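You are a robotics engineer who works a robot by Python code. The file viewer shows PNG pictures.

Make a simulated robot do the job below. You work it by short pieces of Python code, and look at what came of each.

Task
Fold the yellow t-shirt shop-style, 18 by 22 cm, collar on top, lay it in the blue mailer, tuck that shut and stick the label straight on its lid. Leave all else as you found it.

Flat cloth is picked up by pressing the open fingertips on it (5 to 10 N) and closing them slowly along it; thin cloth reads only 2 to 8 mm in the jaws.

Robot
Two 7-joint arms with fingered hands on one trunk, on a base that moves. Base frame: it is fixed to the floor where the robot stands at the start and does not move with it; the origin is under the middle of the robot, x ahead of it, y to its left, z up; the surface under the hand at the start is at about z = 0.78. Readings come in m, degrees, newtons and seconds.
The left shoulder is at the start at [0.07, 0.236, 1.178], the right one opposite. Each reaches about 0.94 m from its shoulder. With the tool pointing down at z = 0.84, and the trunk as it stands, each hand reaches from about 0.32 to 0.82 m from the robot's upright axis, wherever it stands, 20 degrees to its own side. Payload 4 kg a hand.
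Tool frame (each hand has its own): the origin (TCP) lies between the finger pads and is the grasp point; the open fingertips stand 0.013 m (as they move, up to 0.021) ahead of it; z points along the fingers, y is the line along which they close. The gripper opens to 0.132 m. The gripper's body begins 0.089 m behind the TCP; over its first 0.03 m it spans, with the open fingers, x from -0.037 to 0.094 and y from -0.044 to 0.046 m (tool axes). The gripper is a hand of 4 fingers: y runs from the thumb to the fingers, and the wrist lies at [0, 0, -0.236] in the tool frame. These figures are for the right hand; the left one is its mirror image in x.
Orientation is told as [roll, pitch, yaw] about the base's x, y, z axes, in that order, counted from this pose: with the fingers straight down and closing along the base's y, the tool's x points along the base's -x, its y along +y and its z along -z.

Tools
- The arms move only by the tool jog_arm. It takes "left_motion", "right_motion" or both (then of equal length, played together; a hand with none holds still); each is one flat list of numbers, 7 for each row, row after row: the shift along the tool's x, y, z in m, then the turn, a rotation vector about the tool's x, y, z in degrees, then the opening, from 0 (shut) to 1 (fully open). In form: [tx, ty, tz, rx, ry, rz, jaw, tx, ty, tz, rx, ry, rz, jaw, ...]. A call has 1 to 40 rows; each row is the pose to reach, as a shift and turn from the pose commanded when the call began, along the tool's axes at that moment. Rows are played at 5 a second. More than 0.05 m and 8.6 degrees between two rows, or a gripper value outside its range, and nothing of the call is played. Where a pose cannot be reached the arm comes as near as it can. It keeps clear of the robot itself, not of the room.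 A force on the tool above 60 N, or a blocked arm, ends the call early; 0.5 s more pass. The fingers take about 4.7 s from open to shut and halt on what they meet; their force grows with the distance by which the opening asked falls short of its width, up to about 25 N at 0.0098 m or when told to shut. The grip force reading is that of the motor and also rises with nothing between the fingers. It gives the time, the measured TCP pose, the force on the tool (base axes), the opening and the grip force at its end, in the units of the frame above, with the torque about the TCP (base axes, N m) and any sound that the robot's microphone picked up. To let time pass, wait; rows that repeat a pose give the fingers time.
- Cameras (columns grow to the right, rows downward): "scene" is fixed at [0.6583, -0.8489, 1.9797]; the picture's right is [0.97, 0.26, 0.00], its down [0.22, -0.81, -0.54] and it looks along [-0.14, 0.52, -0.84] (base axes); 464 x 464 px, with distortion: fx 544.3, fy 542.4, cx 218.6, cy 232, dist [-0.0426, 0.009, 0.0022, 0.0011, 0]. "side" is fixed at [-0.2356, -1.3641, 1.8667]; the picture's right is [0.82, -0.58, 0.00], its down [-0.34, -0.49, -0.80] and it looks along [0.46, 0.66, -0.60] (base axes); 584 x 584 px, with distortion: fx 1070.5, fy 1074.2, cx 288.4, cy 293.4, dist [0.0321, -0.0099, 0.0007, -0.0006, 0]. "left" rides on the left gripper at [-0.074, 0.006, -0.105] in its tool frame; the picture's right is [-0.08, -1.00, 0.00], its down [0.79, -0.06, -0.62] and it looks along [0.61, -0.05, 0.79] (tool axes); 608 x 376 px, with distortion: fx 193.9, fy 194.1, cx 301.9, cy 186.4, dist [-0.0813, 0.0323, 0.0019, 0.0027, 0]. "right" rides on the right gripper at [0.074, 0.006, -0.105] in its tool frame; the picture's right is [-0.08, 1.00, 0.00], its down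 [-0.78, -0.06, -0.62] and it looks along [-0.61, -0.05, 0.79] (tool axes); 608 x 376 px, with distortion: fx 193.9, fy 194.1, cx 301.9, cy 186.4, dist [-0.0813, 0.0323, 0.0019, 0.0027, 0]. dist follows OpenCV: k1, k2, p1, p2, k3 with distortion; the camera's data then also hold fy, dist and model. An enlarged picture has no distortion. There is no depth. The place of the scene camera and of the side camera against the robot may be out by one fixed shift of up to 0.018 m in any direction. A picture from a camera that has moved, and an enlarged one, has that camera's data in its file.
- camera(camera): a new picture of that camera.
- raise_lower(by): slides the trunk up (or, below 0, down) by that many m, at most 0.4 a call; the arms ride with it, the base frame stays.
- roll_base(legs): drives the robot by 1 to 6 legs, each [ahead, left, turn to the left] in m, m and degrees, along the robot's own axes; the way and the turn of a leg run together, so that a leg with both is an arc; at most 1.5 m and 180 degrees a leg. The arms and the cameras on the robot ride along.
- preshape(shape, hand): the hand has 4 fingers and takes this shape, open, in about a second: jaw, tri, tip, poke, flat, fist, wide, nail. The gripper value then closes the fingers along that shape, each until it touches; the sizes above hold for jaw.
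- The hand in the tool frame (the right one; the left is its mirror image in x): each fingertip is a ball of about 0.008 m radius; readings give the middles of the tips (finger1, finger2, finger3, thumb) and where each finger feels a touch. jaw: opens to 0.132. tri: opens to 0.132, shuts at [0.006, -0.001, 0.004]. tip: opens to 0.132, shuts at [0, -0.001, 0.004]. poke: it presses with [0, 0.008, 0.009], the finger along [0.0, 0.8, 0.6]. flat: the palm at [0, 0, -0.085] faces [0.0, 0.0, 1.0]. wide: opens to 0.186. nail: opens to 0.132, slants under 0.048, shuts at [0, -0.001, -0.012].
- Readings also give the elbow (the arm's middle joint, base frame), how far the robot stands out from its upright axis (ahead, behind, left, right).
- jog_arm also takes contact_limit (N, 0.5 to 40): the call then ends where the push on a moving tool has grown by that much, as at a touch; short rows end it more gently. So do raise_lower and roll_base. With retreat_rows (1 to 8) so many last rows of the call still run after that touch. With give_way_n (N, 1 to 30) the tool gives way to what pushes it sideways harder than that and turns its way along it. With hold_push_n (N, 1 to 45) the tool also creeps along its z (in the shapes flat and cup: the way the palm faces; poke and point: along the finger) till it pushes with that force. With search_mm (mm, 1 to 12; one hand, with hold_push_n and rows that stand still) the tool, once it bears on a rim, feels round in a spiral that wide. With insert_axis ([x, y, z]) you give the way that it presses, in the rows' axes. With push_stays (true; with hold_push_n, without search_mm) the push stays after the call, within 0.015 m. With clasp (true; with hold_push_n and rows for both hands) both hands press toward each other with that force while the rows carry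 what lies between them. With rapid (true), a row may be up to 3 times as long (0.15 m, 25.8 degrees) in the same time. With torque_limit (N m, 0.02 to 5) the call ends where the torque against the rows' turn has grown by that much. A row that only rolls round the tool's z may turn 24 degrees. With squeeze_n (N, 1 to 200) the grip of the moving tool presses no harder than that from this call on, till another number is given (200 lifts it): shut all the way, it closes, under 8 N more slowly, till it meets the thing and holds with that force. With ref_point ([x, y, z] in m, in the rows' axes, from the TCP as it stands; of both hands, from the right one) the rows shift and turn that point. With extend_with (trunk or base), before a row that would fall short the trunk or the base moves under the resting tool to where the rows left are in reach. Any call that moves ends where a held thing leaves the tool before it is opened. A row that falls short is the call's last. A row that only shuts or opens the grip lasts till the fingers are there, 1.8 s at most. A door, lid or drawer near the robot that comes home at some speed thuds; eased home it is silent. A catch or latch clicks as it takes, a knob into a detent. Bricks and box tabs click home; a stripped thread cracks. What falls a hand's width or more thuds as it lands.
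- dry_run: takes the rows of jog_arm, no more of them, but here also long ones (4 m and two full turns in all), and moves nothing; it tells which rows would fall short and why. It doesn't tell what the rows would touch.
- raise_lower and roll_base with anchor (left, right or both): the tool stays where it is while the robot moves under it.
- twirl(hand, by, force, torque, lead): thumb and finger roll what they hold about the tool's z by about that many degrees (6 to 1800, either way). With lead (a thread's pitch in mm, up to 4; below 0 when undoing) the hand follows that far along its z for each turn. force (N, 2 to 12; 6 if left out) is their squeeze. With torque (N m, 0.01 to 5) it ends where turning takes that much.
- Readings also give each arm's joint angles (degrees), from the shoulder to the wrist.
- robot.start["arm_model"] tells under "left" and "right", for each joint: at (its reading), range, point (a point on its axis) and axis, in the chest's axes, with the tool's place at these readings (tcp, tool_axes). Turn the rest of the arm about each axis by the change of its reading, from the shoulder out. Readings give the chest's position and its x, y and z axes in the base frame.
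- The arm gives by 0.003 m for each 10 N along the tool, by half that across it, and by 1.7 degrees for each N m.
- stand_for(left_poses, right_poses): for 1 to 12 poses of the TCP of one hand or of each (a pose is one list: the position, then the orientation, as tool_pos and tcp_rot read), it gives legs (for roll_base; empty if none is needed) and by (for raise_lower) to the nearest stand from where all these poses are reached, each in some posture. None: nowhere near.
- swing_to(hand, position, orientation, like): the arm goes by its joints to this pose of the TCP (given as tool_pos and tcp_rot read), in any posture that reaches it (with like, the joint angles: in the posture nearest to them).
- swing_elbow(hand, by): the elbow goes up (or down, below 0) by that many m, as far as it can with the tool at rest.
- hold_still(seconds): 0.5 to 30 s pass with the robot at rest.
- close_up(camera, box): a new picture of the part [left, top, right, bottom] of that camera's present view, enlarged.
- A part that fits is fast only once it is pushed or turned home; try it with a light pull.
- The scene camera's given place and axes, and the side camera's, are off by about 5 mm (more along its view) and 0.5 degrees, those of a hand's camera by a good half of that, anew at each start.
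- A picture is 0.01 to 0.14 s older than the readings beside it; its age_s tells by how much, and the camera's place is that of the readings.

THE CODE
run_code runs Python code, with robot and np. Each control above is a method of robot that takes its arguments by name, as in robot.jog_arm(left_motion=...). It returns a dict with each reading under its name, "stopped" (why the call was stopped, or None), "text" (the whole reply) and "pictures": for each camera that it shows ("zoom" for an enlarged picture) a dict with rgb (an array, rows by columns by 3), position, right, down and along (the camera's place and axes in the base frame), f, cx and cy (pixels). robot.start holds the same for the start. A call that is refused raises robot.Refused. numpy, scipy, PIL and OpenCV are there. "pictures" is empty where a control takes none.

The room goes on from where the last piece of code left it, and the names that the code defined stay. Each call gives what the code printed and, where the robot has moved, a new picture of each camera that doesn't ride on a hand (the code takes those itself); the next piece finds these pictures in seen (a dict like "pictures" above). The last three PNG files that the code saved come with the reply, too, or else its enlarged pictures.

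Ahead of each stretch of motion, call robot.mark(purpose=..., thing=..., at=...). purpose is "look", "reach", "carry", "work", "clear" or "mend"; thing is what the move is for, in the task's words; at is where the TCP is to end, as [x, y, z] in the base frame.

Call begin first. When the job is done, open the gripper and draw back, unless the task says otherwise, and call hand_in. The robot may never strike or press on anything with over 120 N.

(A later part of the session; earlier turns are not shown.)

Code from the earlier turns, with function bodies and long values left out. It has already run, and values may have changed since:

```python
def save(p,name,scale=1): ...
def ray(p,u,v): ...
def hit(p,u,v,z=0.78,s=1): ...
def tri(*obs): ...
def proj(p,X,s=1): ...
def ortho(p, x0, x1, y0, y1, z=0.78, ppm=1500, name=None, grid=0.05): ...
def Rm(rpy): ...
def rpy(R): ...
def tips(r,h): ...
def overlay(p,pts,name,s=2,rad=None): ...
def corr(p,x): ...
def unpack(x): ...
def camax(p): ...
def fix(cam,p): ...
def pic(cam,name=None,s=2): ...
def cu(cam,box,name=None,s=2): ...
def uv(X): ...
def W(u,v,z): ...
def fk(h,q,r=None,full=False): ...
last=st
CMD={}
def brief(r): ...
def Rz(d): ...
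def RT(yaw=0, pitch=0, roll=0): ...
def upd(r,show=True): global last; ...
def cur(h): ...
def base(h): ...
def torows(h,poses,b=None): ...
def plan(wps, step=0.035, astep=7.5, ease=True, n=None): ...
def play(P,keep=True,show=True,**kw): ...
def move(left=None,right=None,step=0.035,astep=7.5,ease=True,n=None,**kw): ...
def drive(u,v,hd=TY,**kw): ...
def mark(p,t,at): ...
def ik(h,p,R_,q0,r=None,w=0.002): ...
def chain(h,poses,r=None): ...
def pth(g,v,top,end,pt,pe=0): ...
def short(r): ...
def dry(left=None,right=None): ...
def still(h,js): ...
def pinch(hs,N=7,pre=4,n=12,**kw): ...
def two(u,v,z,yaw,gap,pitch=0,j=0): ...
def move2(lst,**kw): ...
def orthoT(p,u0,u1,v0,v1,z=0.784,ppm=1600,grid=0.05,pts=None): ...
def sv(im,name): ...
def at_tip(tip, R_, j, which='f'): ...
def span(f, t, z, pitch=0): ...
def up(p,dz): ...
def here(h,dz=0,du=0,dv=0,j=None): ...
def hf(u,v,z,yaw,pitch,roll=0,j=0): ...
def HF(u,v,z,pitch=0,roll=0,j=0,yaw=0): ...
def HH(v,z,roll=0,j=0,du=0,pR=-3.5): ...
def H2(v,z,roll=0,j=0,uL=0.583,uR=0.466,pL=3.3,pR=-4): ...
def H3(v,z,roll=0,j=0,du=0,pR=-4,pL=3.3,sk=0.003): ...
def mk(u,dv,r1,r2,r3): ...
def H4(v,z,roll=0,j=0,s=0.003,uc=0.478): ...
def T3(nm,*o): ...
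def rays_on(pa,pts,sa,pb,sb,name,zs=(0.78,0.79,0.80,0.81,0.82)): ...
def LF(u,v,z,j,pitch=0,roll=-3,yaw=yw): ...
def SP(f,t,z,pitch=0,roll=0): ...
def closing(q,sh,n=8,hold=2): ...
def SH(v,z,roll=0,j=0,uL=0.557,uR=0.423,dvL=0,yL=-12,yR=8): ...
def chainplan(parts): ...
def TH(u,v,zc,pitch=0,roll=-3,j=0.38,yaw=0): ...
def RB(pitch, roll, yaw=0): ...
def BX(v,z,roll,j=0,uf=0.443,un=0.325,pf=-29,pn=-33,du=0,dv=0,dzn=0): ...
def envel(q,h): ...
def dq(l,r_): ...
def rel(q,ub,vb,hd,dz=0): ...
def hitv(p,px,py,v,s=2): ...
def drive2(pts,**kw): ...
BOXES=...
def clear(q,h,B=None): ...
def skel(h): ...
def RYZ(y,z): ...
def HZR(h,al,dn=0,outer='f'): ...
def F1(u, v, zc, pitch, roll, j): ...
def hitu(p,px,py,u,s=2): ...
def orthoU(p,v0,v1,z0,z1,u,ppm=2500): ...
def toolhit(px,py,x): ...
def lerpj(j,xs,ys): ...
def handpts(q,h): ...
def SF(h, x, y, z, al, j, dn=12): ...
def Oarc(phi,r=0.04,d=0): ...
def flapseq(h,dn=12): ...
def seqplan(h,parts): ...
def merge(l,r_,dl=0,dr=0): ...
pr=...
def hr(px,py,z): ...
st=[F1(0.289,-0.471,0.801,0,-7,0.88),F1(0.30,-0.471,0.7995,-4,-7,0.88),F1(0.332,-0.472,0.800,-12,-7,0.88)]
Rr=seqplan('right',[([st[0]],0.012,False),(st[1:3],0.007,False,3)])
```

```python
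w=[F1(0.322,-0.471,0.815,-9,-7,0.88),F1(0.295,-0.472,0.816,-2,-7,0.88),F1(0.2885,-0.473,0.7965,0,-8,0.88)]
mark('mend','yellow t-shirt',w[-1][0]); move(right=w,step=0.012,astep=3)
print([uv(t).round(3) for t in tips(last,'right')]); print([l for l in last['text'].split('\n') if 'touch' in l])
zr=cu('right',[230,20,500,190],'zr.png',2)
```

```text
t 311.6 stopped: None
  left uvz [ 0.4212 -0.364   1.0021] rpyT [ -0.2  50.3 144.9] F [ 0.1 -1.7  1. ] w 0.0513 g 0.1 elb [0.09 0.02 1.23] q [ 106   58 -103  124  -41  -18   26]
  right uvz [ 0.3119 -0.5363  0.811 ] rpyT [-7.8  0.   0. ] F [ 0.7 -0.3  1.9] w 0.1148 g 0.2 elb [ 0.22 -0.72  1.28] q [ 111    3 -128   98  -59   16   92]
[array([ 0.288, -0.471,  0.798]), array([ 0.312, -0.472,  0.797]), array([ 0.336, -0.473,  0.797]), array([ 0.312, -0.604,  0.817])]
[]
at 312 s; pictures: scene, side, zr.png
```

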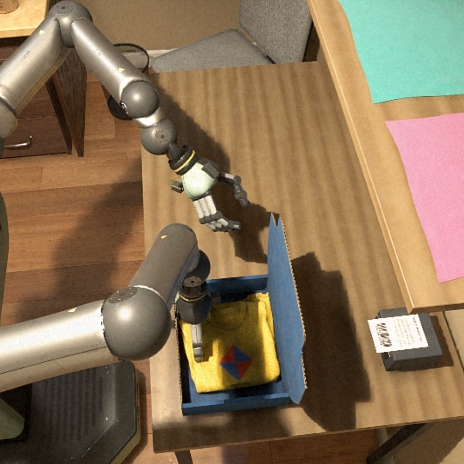

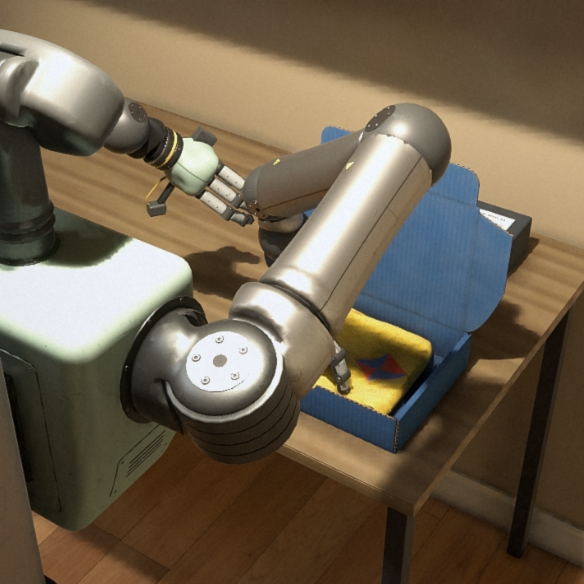

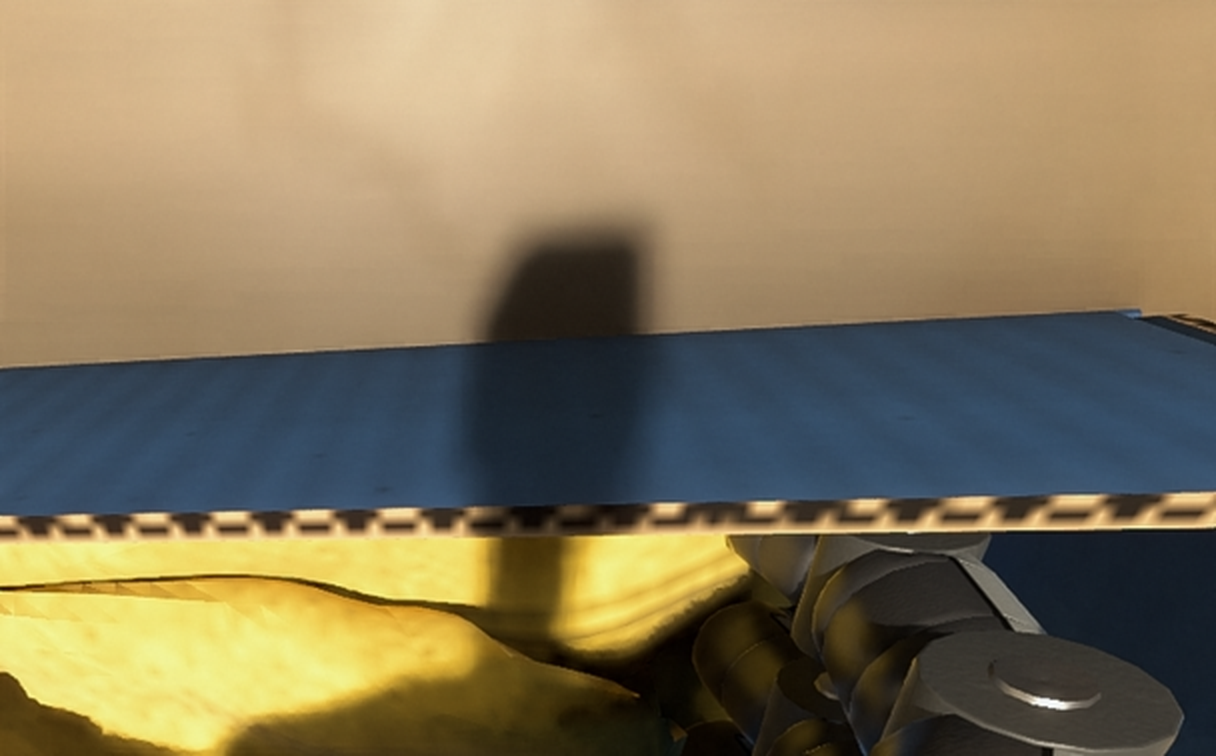

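```python
w=[F1(0.292,-0.473,0.7958,-3,-8,0.88),F1(0.305,-0.473,0.7958,-8,-8,0.88),F1(0.326,-0.473,0.7960,-12,-8,0.88)]
mark('work','yellow t-shirt',w[-1][0]); move(right=w,step=0.007,astep=3,ease=False)
print([uv(t).round(3) for t in tips(last,'right')])
pz=cu('scene',[160,250,330,420],'z.png',2)
zr=cu('right',[150,0,500,230],'zr.png',2)
```

```text
t 313.3 stopped: None
  left uvz [ 0.421  -0.3641  1.0022] rpyT [ -0.2  50.3 144.8] F [ 0.3 -2.1  1.1] w 0.0513 g 0.1 elb [0.09 0.02 1.23] q [ 106   58 -103  124  -41  -18   26]
  right uvz [ 0.3481 -0.5351  0.8152] rpyT [ -8.1 -11.6   1.8] F [-0.2 -0.6  2.1] w 0.1148 g 0.0 elb [ 0.22 -0.71  1.29] q [ 112    2 -129  101  -58    4   94]
[array([ 0.326, -0.471,  0.797]), array([ 0.349, -0.471,  0.801]), array([ 0.372, -0.471,  0.806]), array([ 0.349, -0.603,  0.821])]
at 313 s; pictures: scene, side, z.png, zr.png
```

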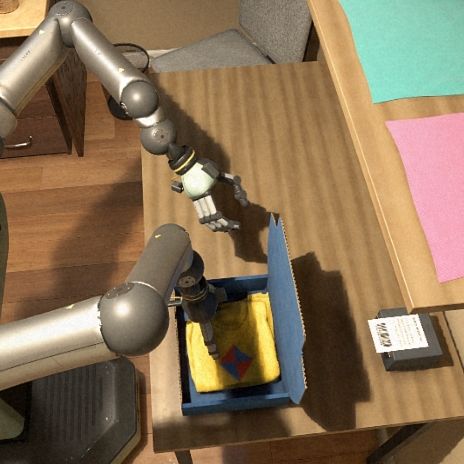

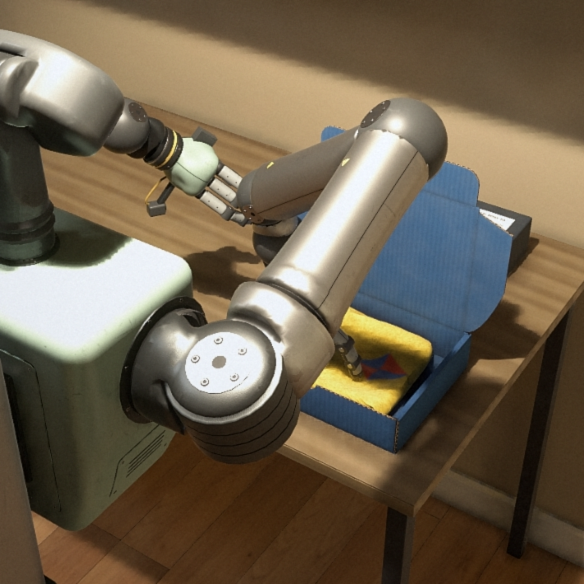

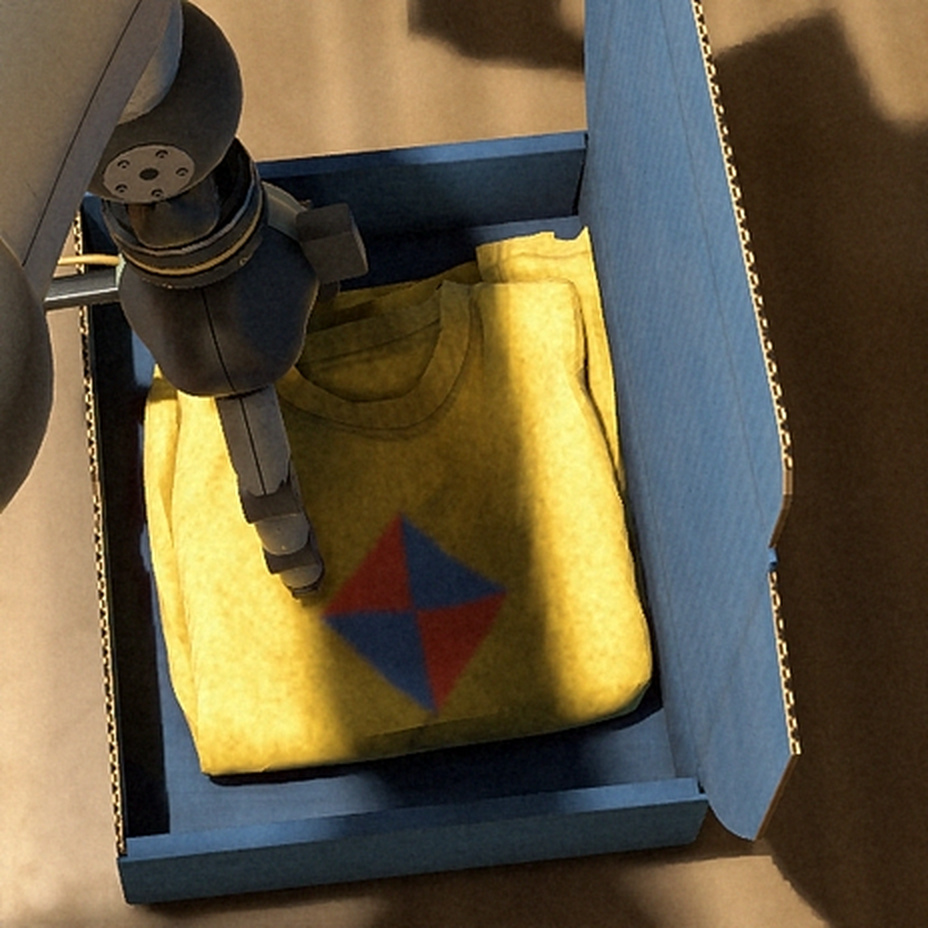

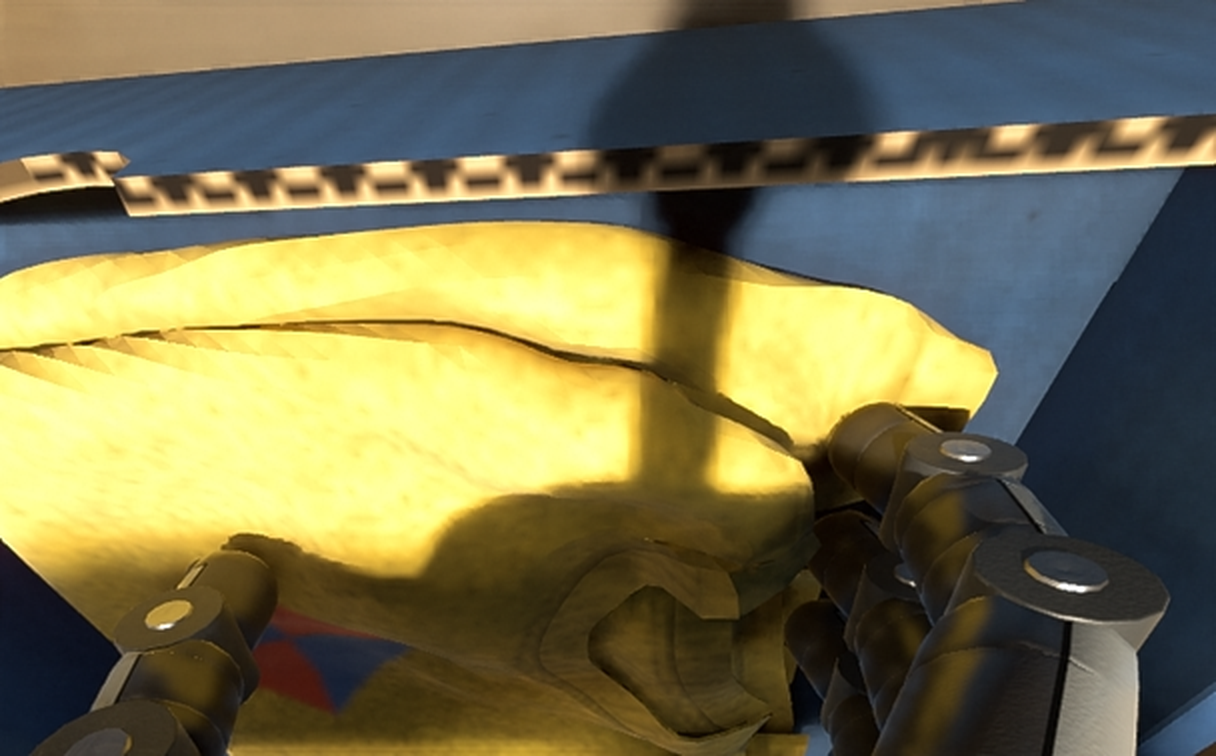

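```python
w=[F1(0.327,-0.473,0.815,-12,-8,0.88),F1(0.327,-0.478,0.875,-16,-7,0.8)]
mark('clear','yellow t-shirt',w[-1][0]); move(right=w,step=0.02,astep=4)
pz=cu('scene',[160,250,330,420],'z.png',2)
pr=pic('right',None)
zr=cu('right',[150,0,500,230],'zr.png',2)
sv(np.hstack([orthoT(pz,0.25,0.51,-0.73,-0.41,0.795,2200),orthoT(zr,0.25,0.51,-0.73,-0.41,0.795,2200)]),'o.png')
```

```text
t 314.9 stopped: None
  left uvz [ 0.4212 -0.3639  1.0021] rpyT [ -0.2  50.3 144.9] F [ 0.2 -1.9  1. ] w 0.0513 g 0.0 elb [0.09 0.03 1.23] q [ 106   58 -103  124  -41  -18   26]
  right uvz [ 0.3484 -0.5348  0.8936] rpyT [ -7.5 -15.7   1.8] F [ 0.6 -0.1  0.9] w 0.1072 g 0.1 elb [ 0.2  -0.73  1.34] q [ 121    6 -124  108  -62    6   97]
at 315 s; pictures: scene, side, z.png, zr.png, o.png
```

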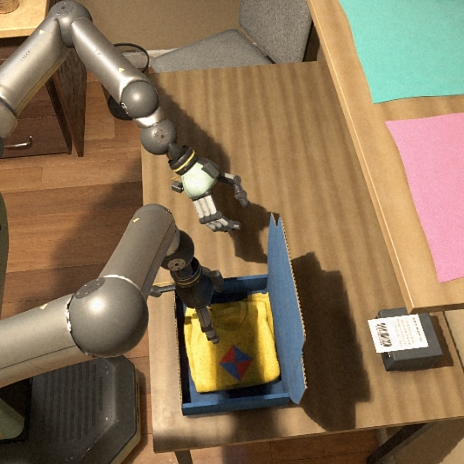

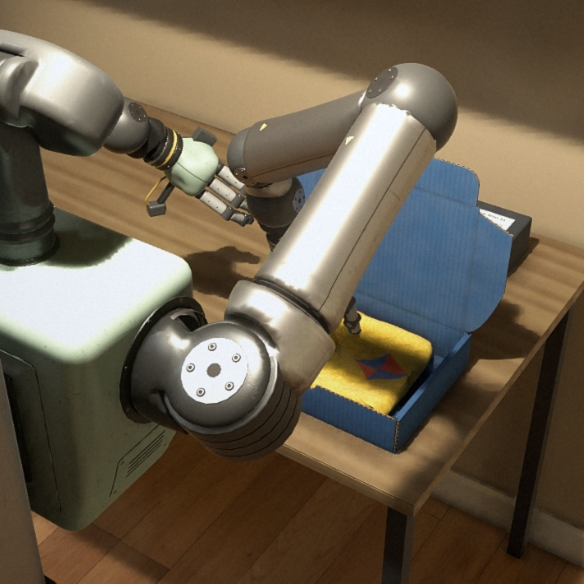

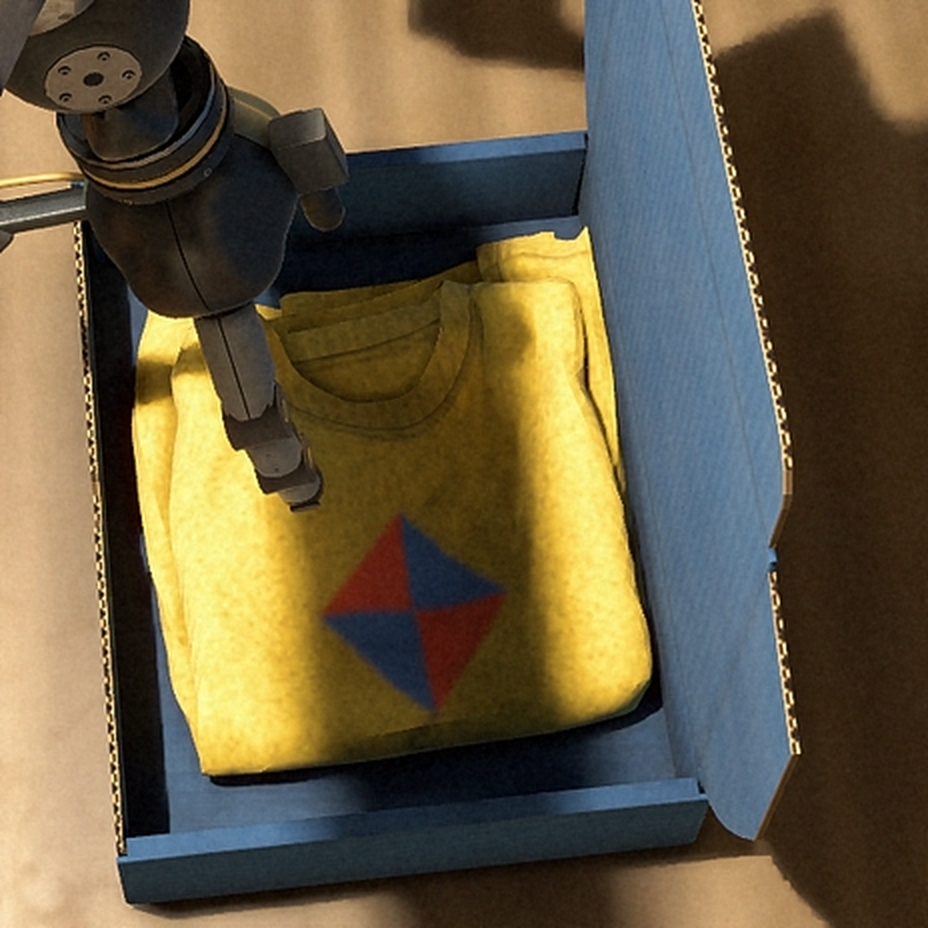

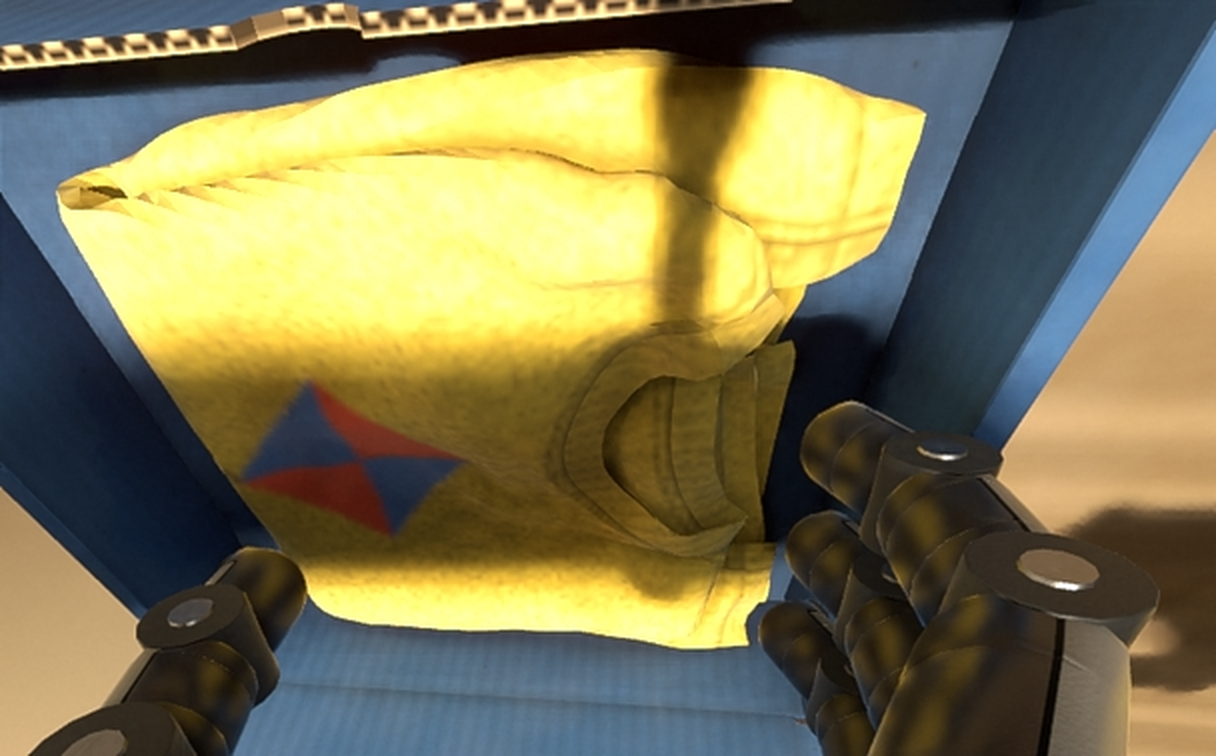

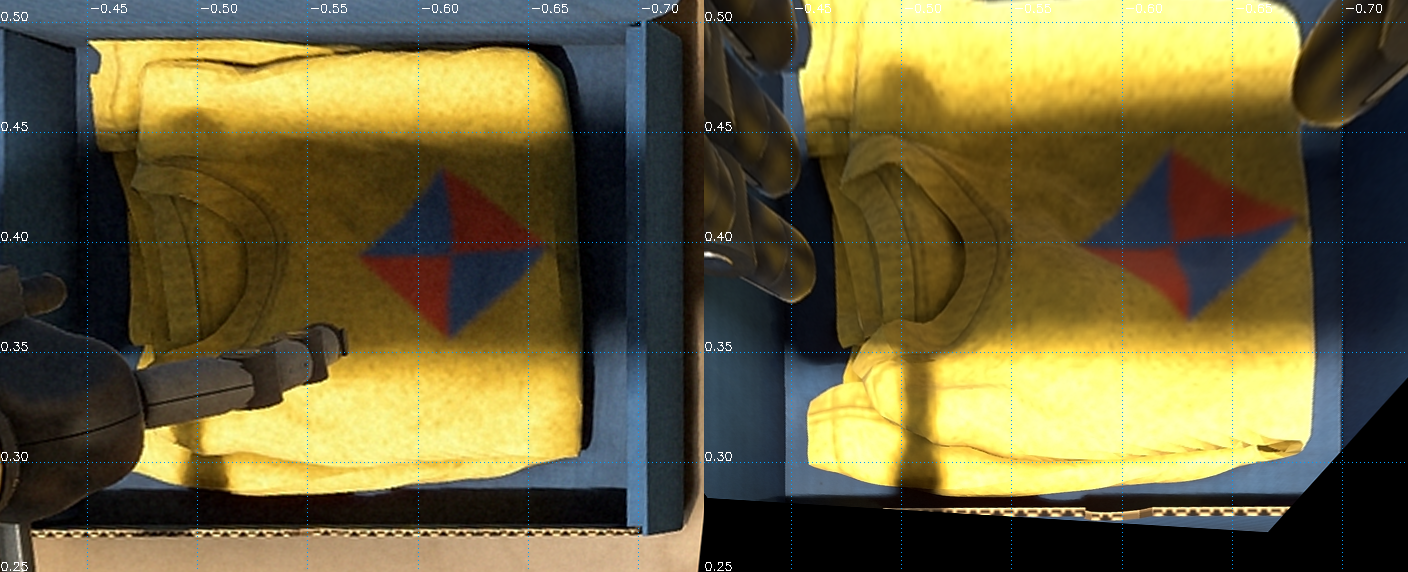

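```python
def FM(u,v,zc,pitch,j,yaw=90,roll=0):   # middle finger's ball at the point
    R_=RT(yaw,pitch,roll); return (W(u,v,zc)-R_@np.array([0,0.008+0.066*j,0.005]),R_,j)
b1=(W(0.352,-0.54,0.895),RT(50,-2,-3),0.85); b2=FM(0.288,-0.545,0.86,10,0.88); b3=FM(0.2865,-0.545,0.825,12,0.88); b4=FM(0.2865,-0.545,0.7965,12,0.88)
Rr=seqplan('right',[([b1,b2,b3,b4],0.014,True,8)])
print(len(Rr),[min(clear(q,'right').values()) for q in Rr]); ok=dq(None,Rr); print(ok)
if ok=='ok':
    mark('reach','yellow t-shirt',b4[0]); play({'right':Rr})
    print([uv(t).round(3) for t in tips(last,'right')])
    pz=cu('scene',[160,250,330,420],'z.png',2)
    zr=cu('right',[150,60,500,300],'zr.png',2)
```

```text
19 [0.037, 0.04, 0.038, 0.034, 0.032, 0.031, 0.031, 0.032, 0.031, 0.027, 0.021, 0.014, 0.009, 0.004, 0.003, 0.002, 0.002, 0.002, 0.002]
ok
t 319.2 stopped: None
  left uvz [ 0.4186 -0.3648  1.0028] rpyT [  0.  50. 145.] F [ 0.2 -2.   1. ] w 0.0513 g 0.0 elb [0.09 0.02 1.23] q [ 106   58 -104  124  -41  -18   26]
  right uvz [ 0.3566 -0.542   0.8082] rpyT [ 6.6  0.2 89.2] F [-10.3  -5.1  46.1] w 0.1145 g 0.0 elb [ 0.23 -0.75  1.25] q [ 105    8 -126   84  -59   25  -13]
[array([ 0.29 , -0.564,  0.811]), array([ 0.29 , -0.541,  0.811]), array([ 0.29 , -0.518,  0.811]), array([ 0.42 , -0.543,  0.797])]
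at 319 s; pictures: scene, side, z.png, zr.png
```

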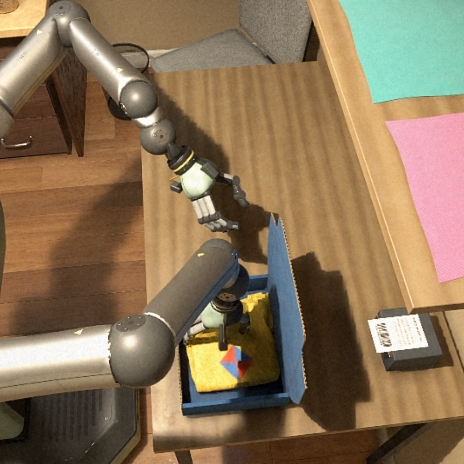

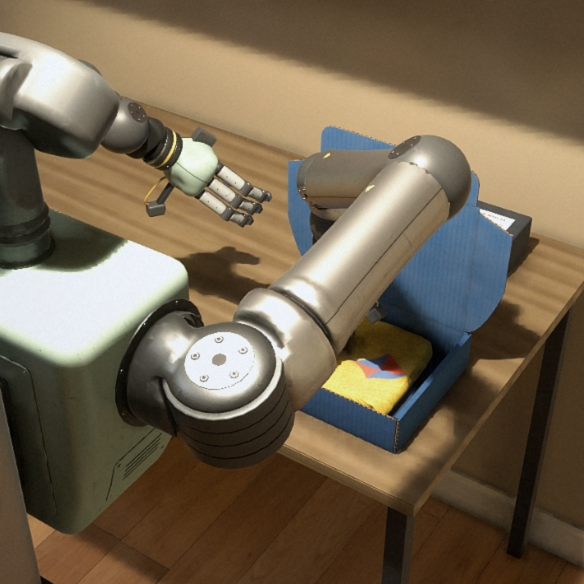

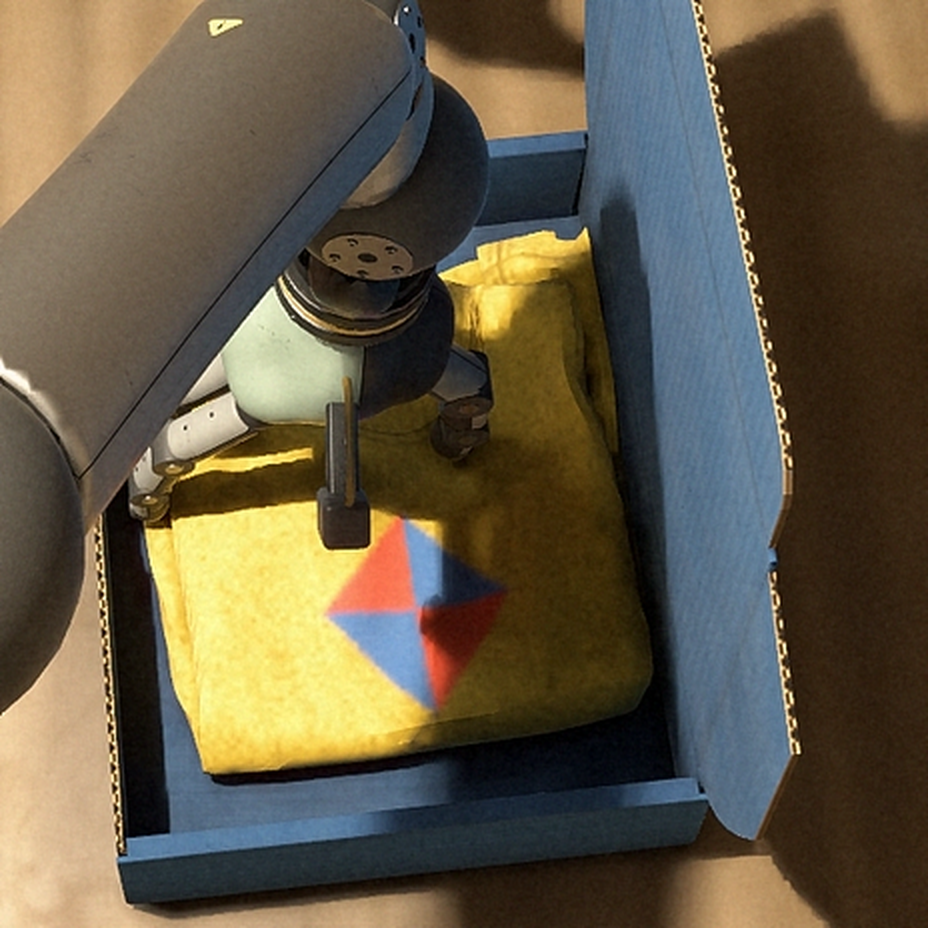

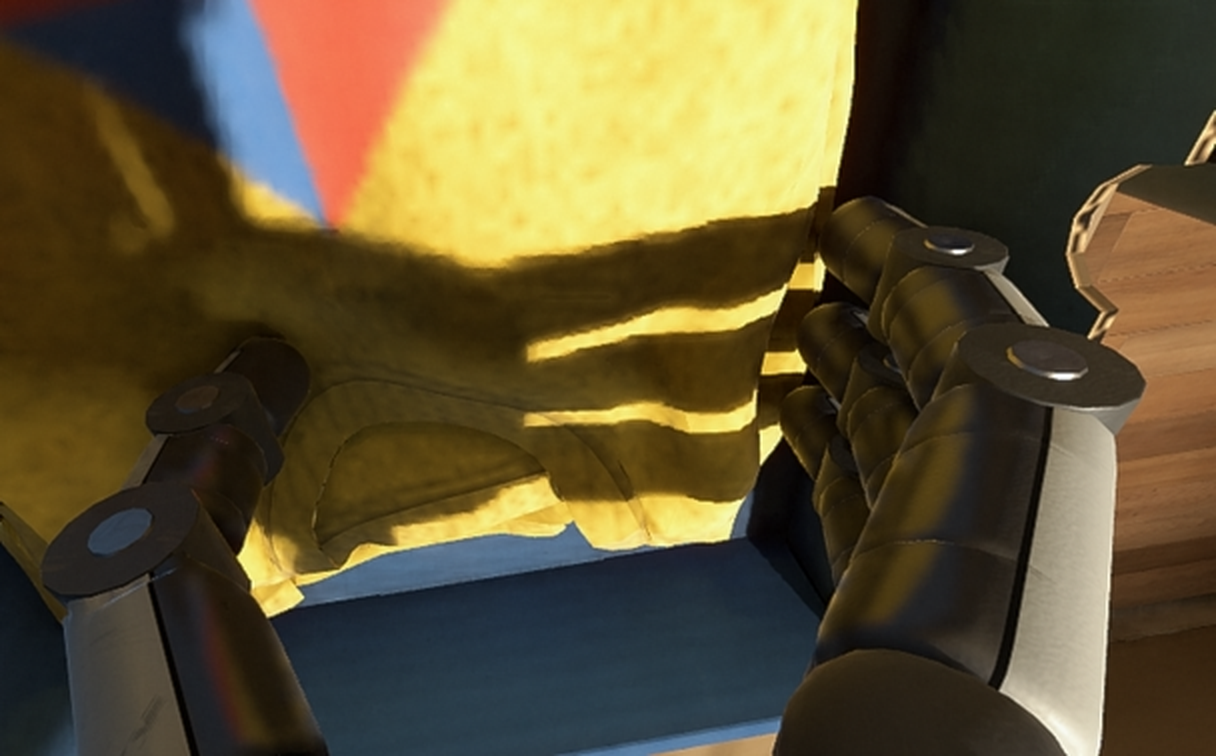

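```python
BOXES['floor']=((0.2,0.9),(-0.8,0.36),(0.7,0.783)); BOXES['pack']=((0.305,0.488),(-0.675,-0.48),(0.7,0.812))
c1=FM(0.2895,-0.545,0.818,3,0.9); c2=FM(0.2895,-0.545,0.816,-11,1.0); c3=FM(0.2895,-0.545,0.797,-11,1.0)
Rr=seqplan('right',[([c1,c2],0.012,False,4),([c3],0.007,False)])
for q in Rr: print(uv(q[0]),clear(q,'right'))
print(uv(base('right')[0]), 'right' in CMD)
```

```text
[ 0.357  -0.545   0.8189] {'front': 0.005, 'leftw': 0.07, 'rightw': 0.102, 'lid': 0.049, 'floor': 0.02, 'pack': -0.008}
[ 0.3577 -0.545   0.825 ] {'front': 0.003, 'leftw': 0.07, 'rightw': 0.106, 'lid': 0.051, 'floor': 0.029, 'pack': 0.001}
[ 0.3586 -0.545   0.8301] {'front': 0.002, 'leftw': 0.071, 'rightw': 0.11, 'lid': 0.049, 'floor': 0.029, 'pack': 0.011}
[ 0.3597 -0.545   0.8337] {'front': 0.001, 'leftw': 0.07, 'rightw': 0.112, 'lid': 0.046, 'floor': 0.028, 'pack': 0.01}
[ 0.3612 -0.545   0.835 ] {'front': 0.0, 'leftw': 0.07, 'rightw': 0.111, 'lid': 0.043, 'floor': 0.025, 'pack': 0.008}
[ 0.3612 -0.545   0.8287] {'front': 0.0, 'leftw': 0.07, 'rightw': 0.106, 'lid': 0.043, 'floor': 0.019, 'pack': 0.008}
[ 0.3612 -0.545   0.8224] {'front': 0.0, 'leftw': 0.07, 'rightw': 0.102, 'lid': 0.043, 'floor': 0.012, 'pack': 0.008}
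[ 0.3612 -0.545   0.816 ] {'front': 0.0, 'leftw': 0.069, 'rightw': 0.097, 'lid': 0.043, 'floor': 0.006, 'pack': 0.007}
[ 0.3566 -0.542   0.8082] False
at 319 s; pictures: none, as the robot has not moved
```

```python
CMD['right']=(b4[0],b4[1])
c1=FM(0.292,-0.545,0.820,3,0.9); c2=FM(0.2905,-0.545,0.815,-11,1.0)
mark('mend','yellow t-shirt',c2[0]); move(right=[c1,c2],step=0.014,astep=4.5,ease=False)
print([uv(t).round(3) for t in tips(last,'right')],uv(c2[0]))
zr=cu('right',[150,60,500,300],'zr.png',2)
```

```text
t 321.0 stopped: None
  left uvz [ 0.4218 -0.3642  1.0024] rpyT [  0.1  49.9 145.1] F [ 0.3 -1.6  1.1] w 0.0513 g 0.1 elb [0.09 0.02 1.23] q [ 106   58 -103  124  -42  -18   26]
  right uvz [ 0.3625 -0.5436  0.8344] rpyT [-10.8  -0.1  90. ] F [0.4 0.1 0.4] w 0.1299 g 0.2 elb [ 0.22 -0.78  1.28] q [ 110   13 -124  103  -57    2   -2]
[array([ 0.29 , -0.566,  0.815]), array([ 0.291, -0.543,  0.816]), array([ 0.29 , -0.521,  0.814]), array([ 0.438, -0.544,  0.846])] [ 0.3622 -0.545   0.834 ]
at 321 s; pictures: scene, side, zr.png
```

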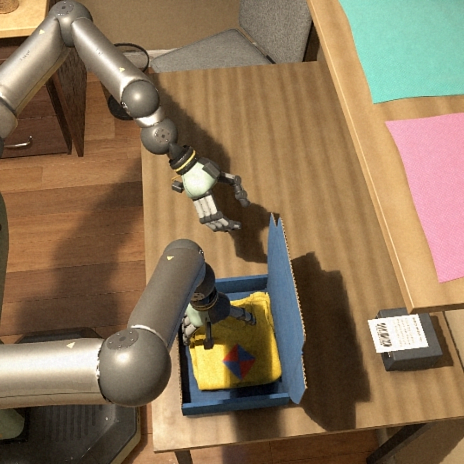

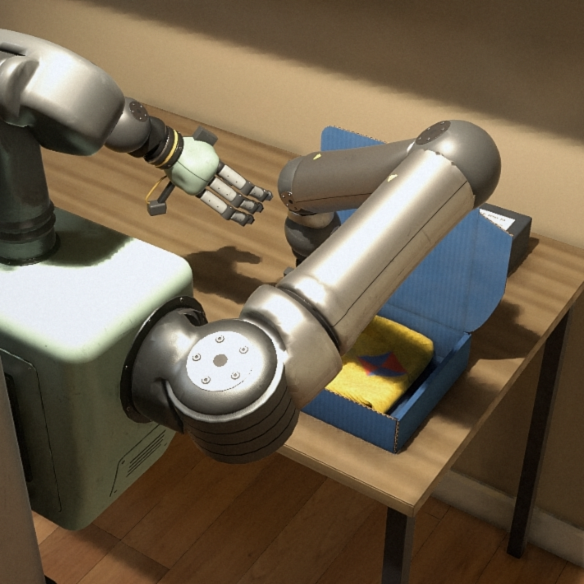

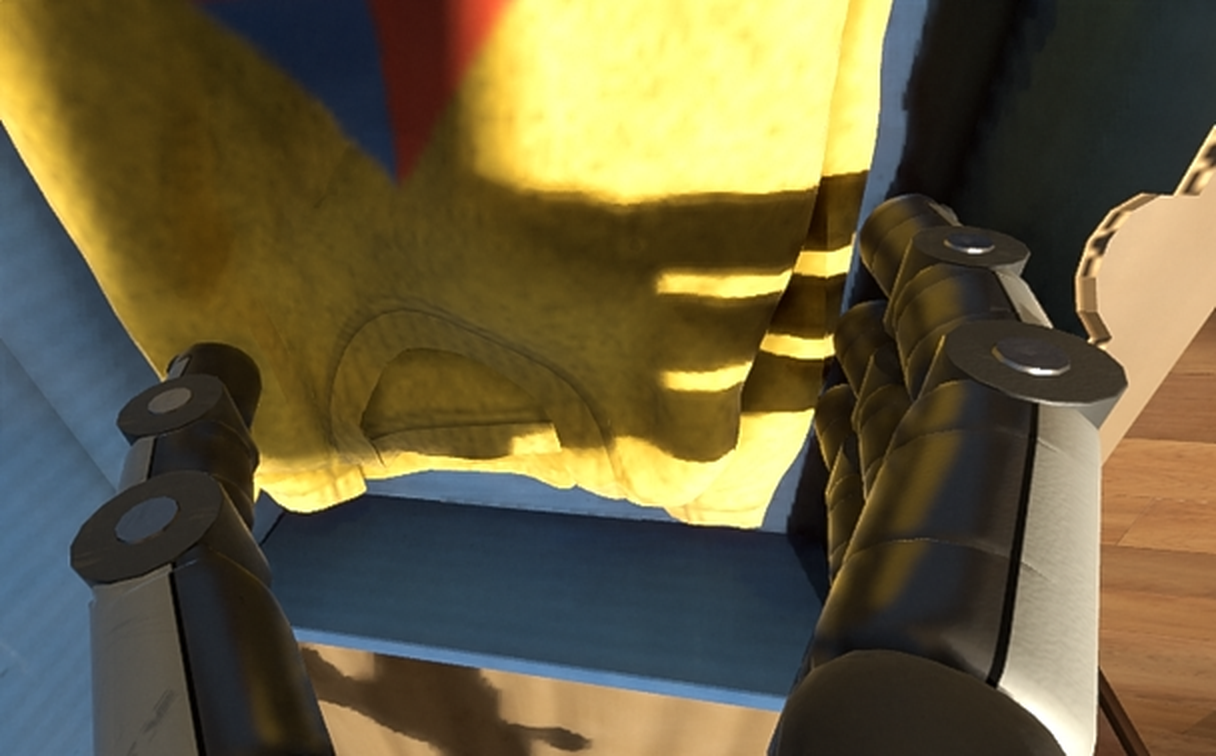

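```python
pz=cu('scene',[160,250,330,420],'z.png',2)
pr=pic('right',None); pl=pic('left',None)
sv(np.hstack([orthoT(pz,0.25,0.51,-0.73,-0.41,0.795,2200),orthoT(pr,0.25,0.51,-0.73,-0.41,0.795,2200,pts=tips(last,'right'))]),'o.png')
```

```text
at 321 s; pictures: z.png, o.png
```

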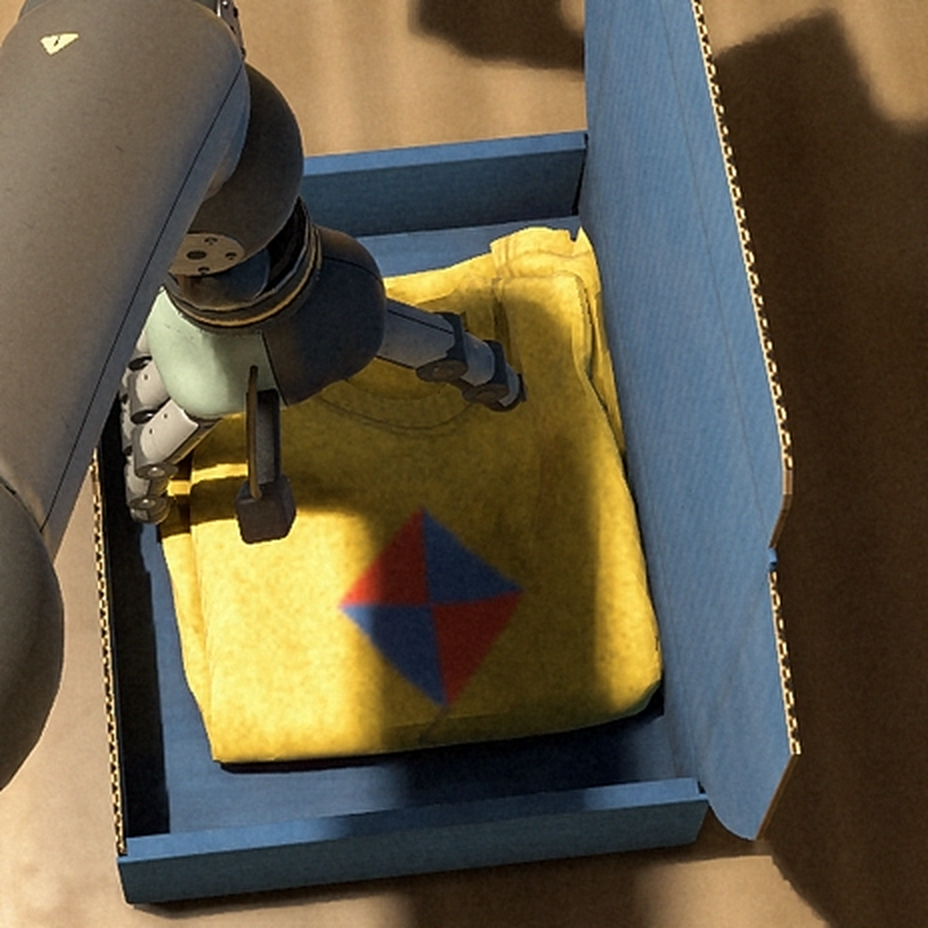

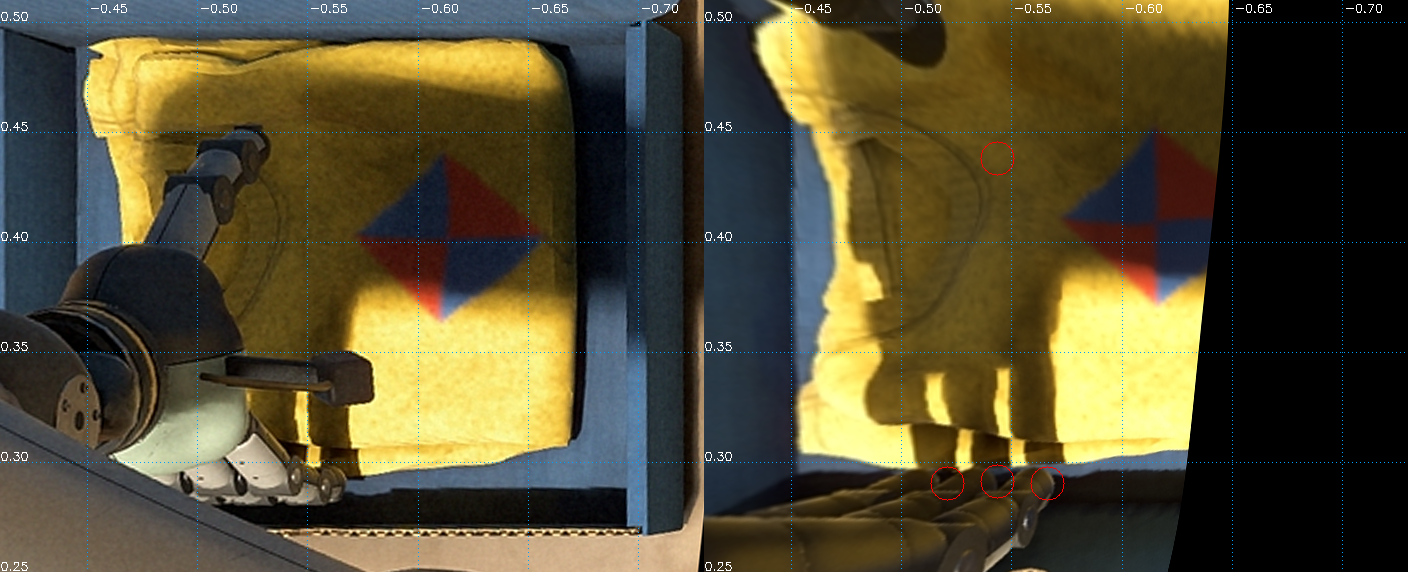

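```python
d1=FM(0.291,-0.545,0.796,-11,1.0); d2=FM(0.307,-0.545,0.796,-11,0.94); d3=FM(0.304,-0.545,0.82,-12,0.92); d4=FM(0.305,-0.55,0.90,-20,0.75)
Rr=seqplan('right',[([d1],0.008,False),([d2],0.006,False),([d3,d4],0.022,False)])
print([min(v for k,v in clear(q,'right').items() if k!='pack') for q in Rr],[round(float(uv(q[0]+q[1]@np.array([0,-0.01-0.066*q[2],0.004]))[2]),3) for q in Rr])
mark('work','yellow t-shirt',d2[0]); play({'right':Rr})
pz=cu('scene',[160,250,330,420],'z.png',2)
pr=pic('right',None)
sv(np.hstack([orthoT(pz,0.25,0.51,-0.73,-0.41,0.795,2200),orthoT(pr,0.25,0.51,-0.73,-0.41,0.795,2200)]),'o.png')
zr=cu('right',[120,20,500,280],'zr.png',2)
```

```text
[0.002, 0.002, 0.002, 0.005, 0.005, 0.005, 0.013, 0.013, 0.017, 0.024, 0.036, 0.051] [0.838, 0.832, 0.826, 0.825, 0.825, 0.824, 0.843, 0.863, 0.882, 0.902, 0.922, 0.941]
t 323.9 stopped: None
  left uvz [ 0.4215 -0.3645  1.0026] rpyT [  0.1  49.9 145.1] F [ 0.4 -1.8  1. ] w 0.0513 g 0.0 elb [0.09 0.02 1.23] q [ 106   58 -103  124  -42  -18   26]
  right uvz [ 0.3583 -0.5484  0.9251] rpyT [-20.1  -0.1  90.2] F [ 0.4 -0.   1.2] w 0.1018 g 5.0 elb [ 0.19 -0.8   1.34] q [ 122   17 -120  114  -61    0    4]
at 324 s; pictures: scene, side, z.png, o.png, zr.png
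```

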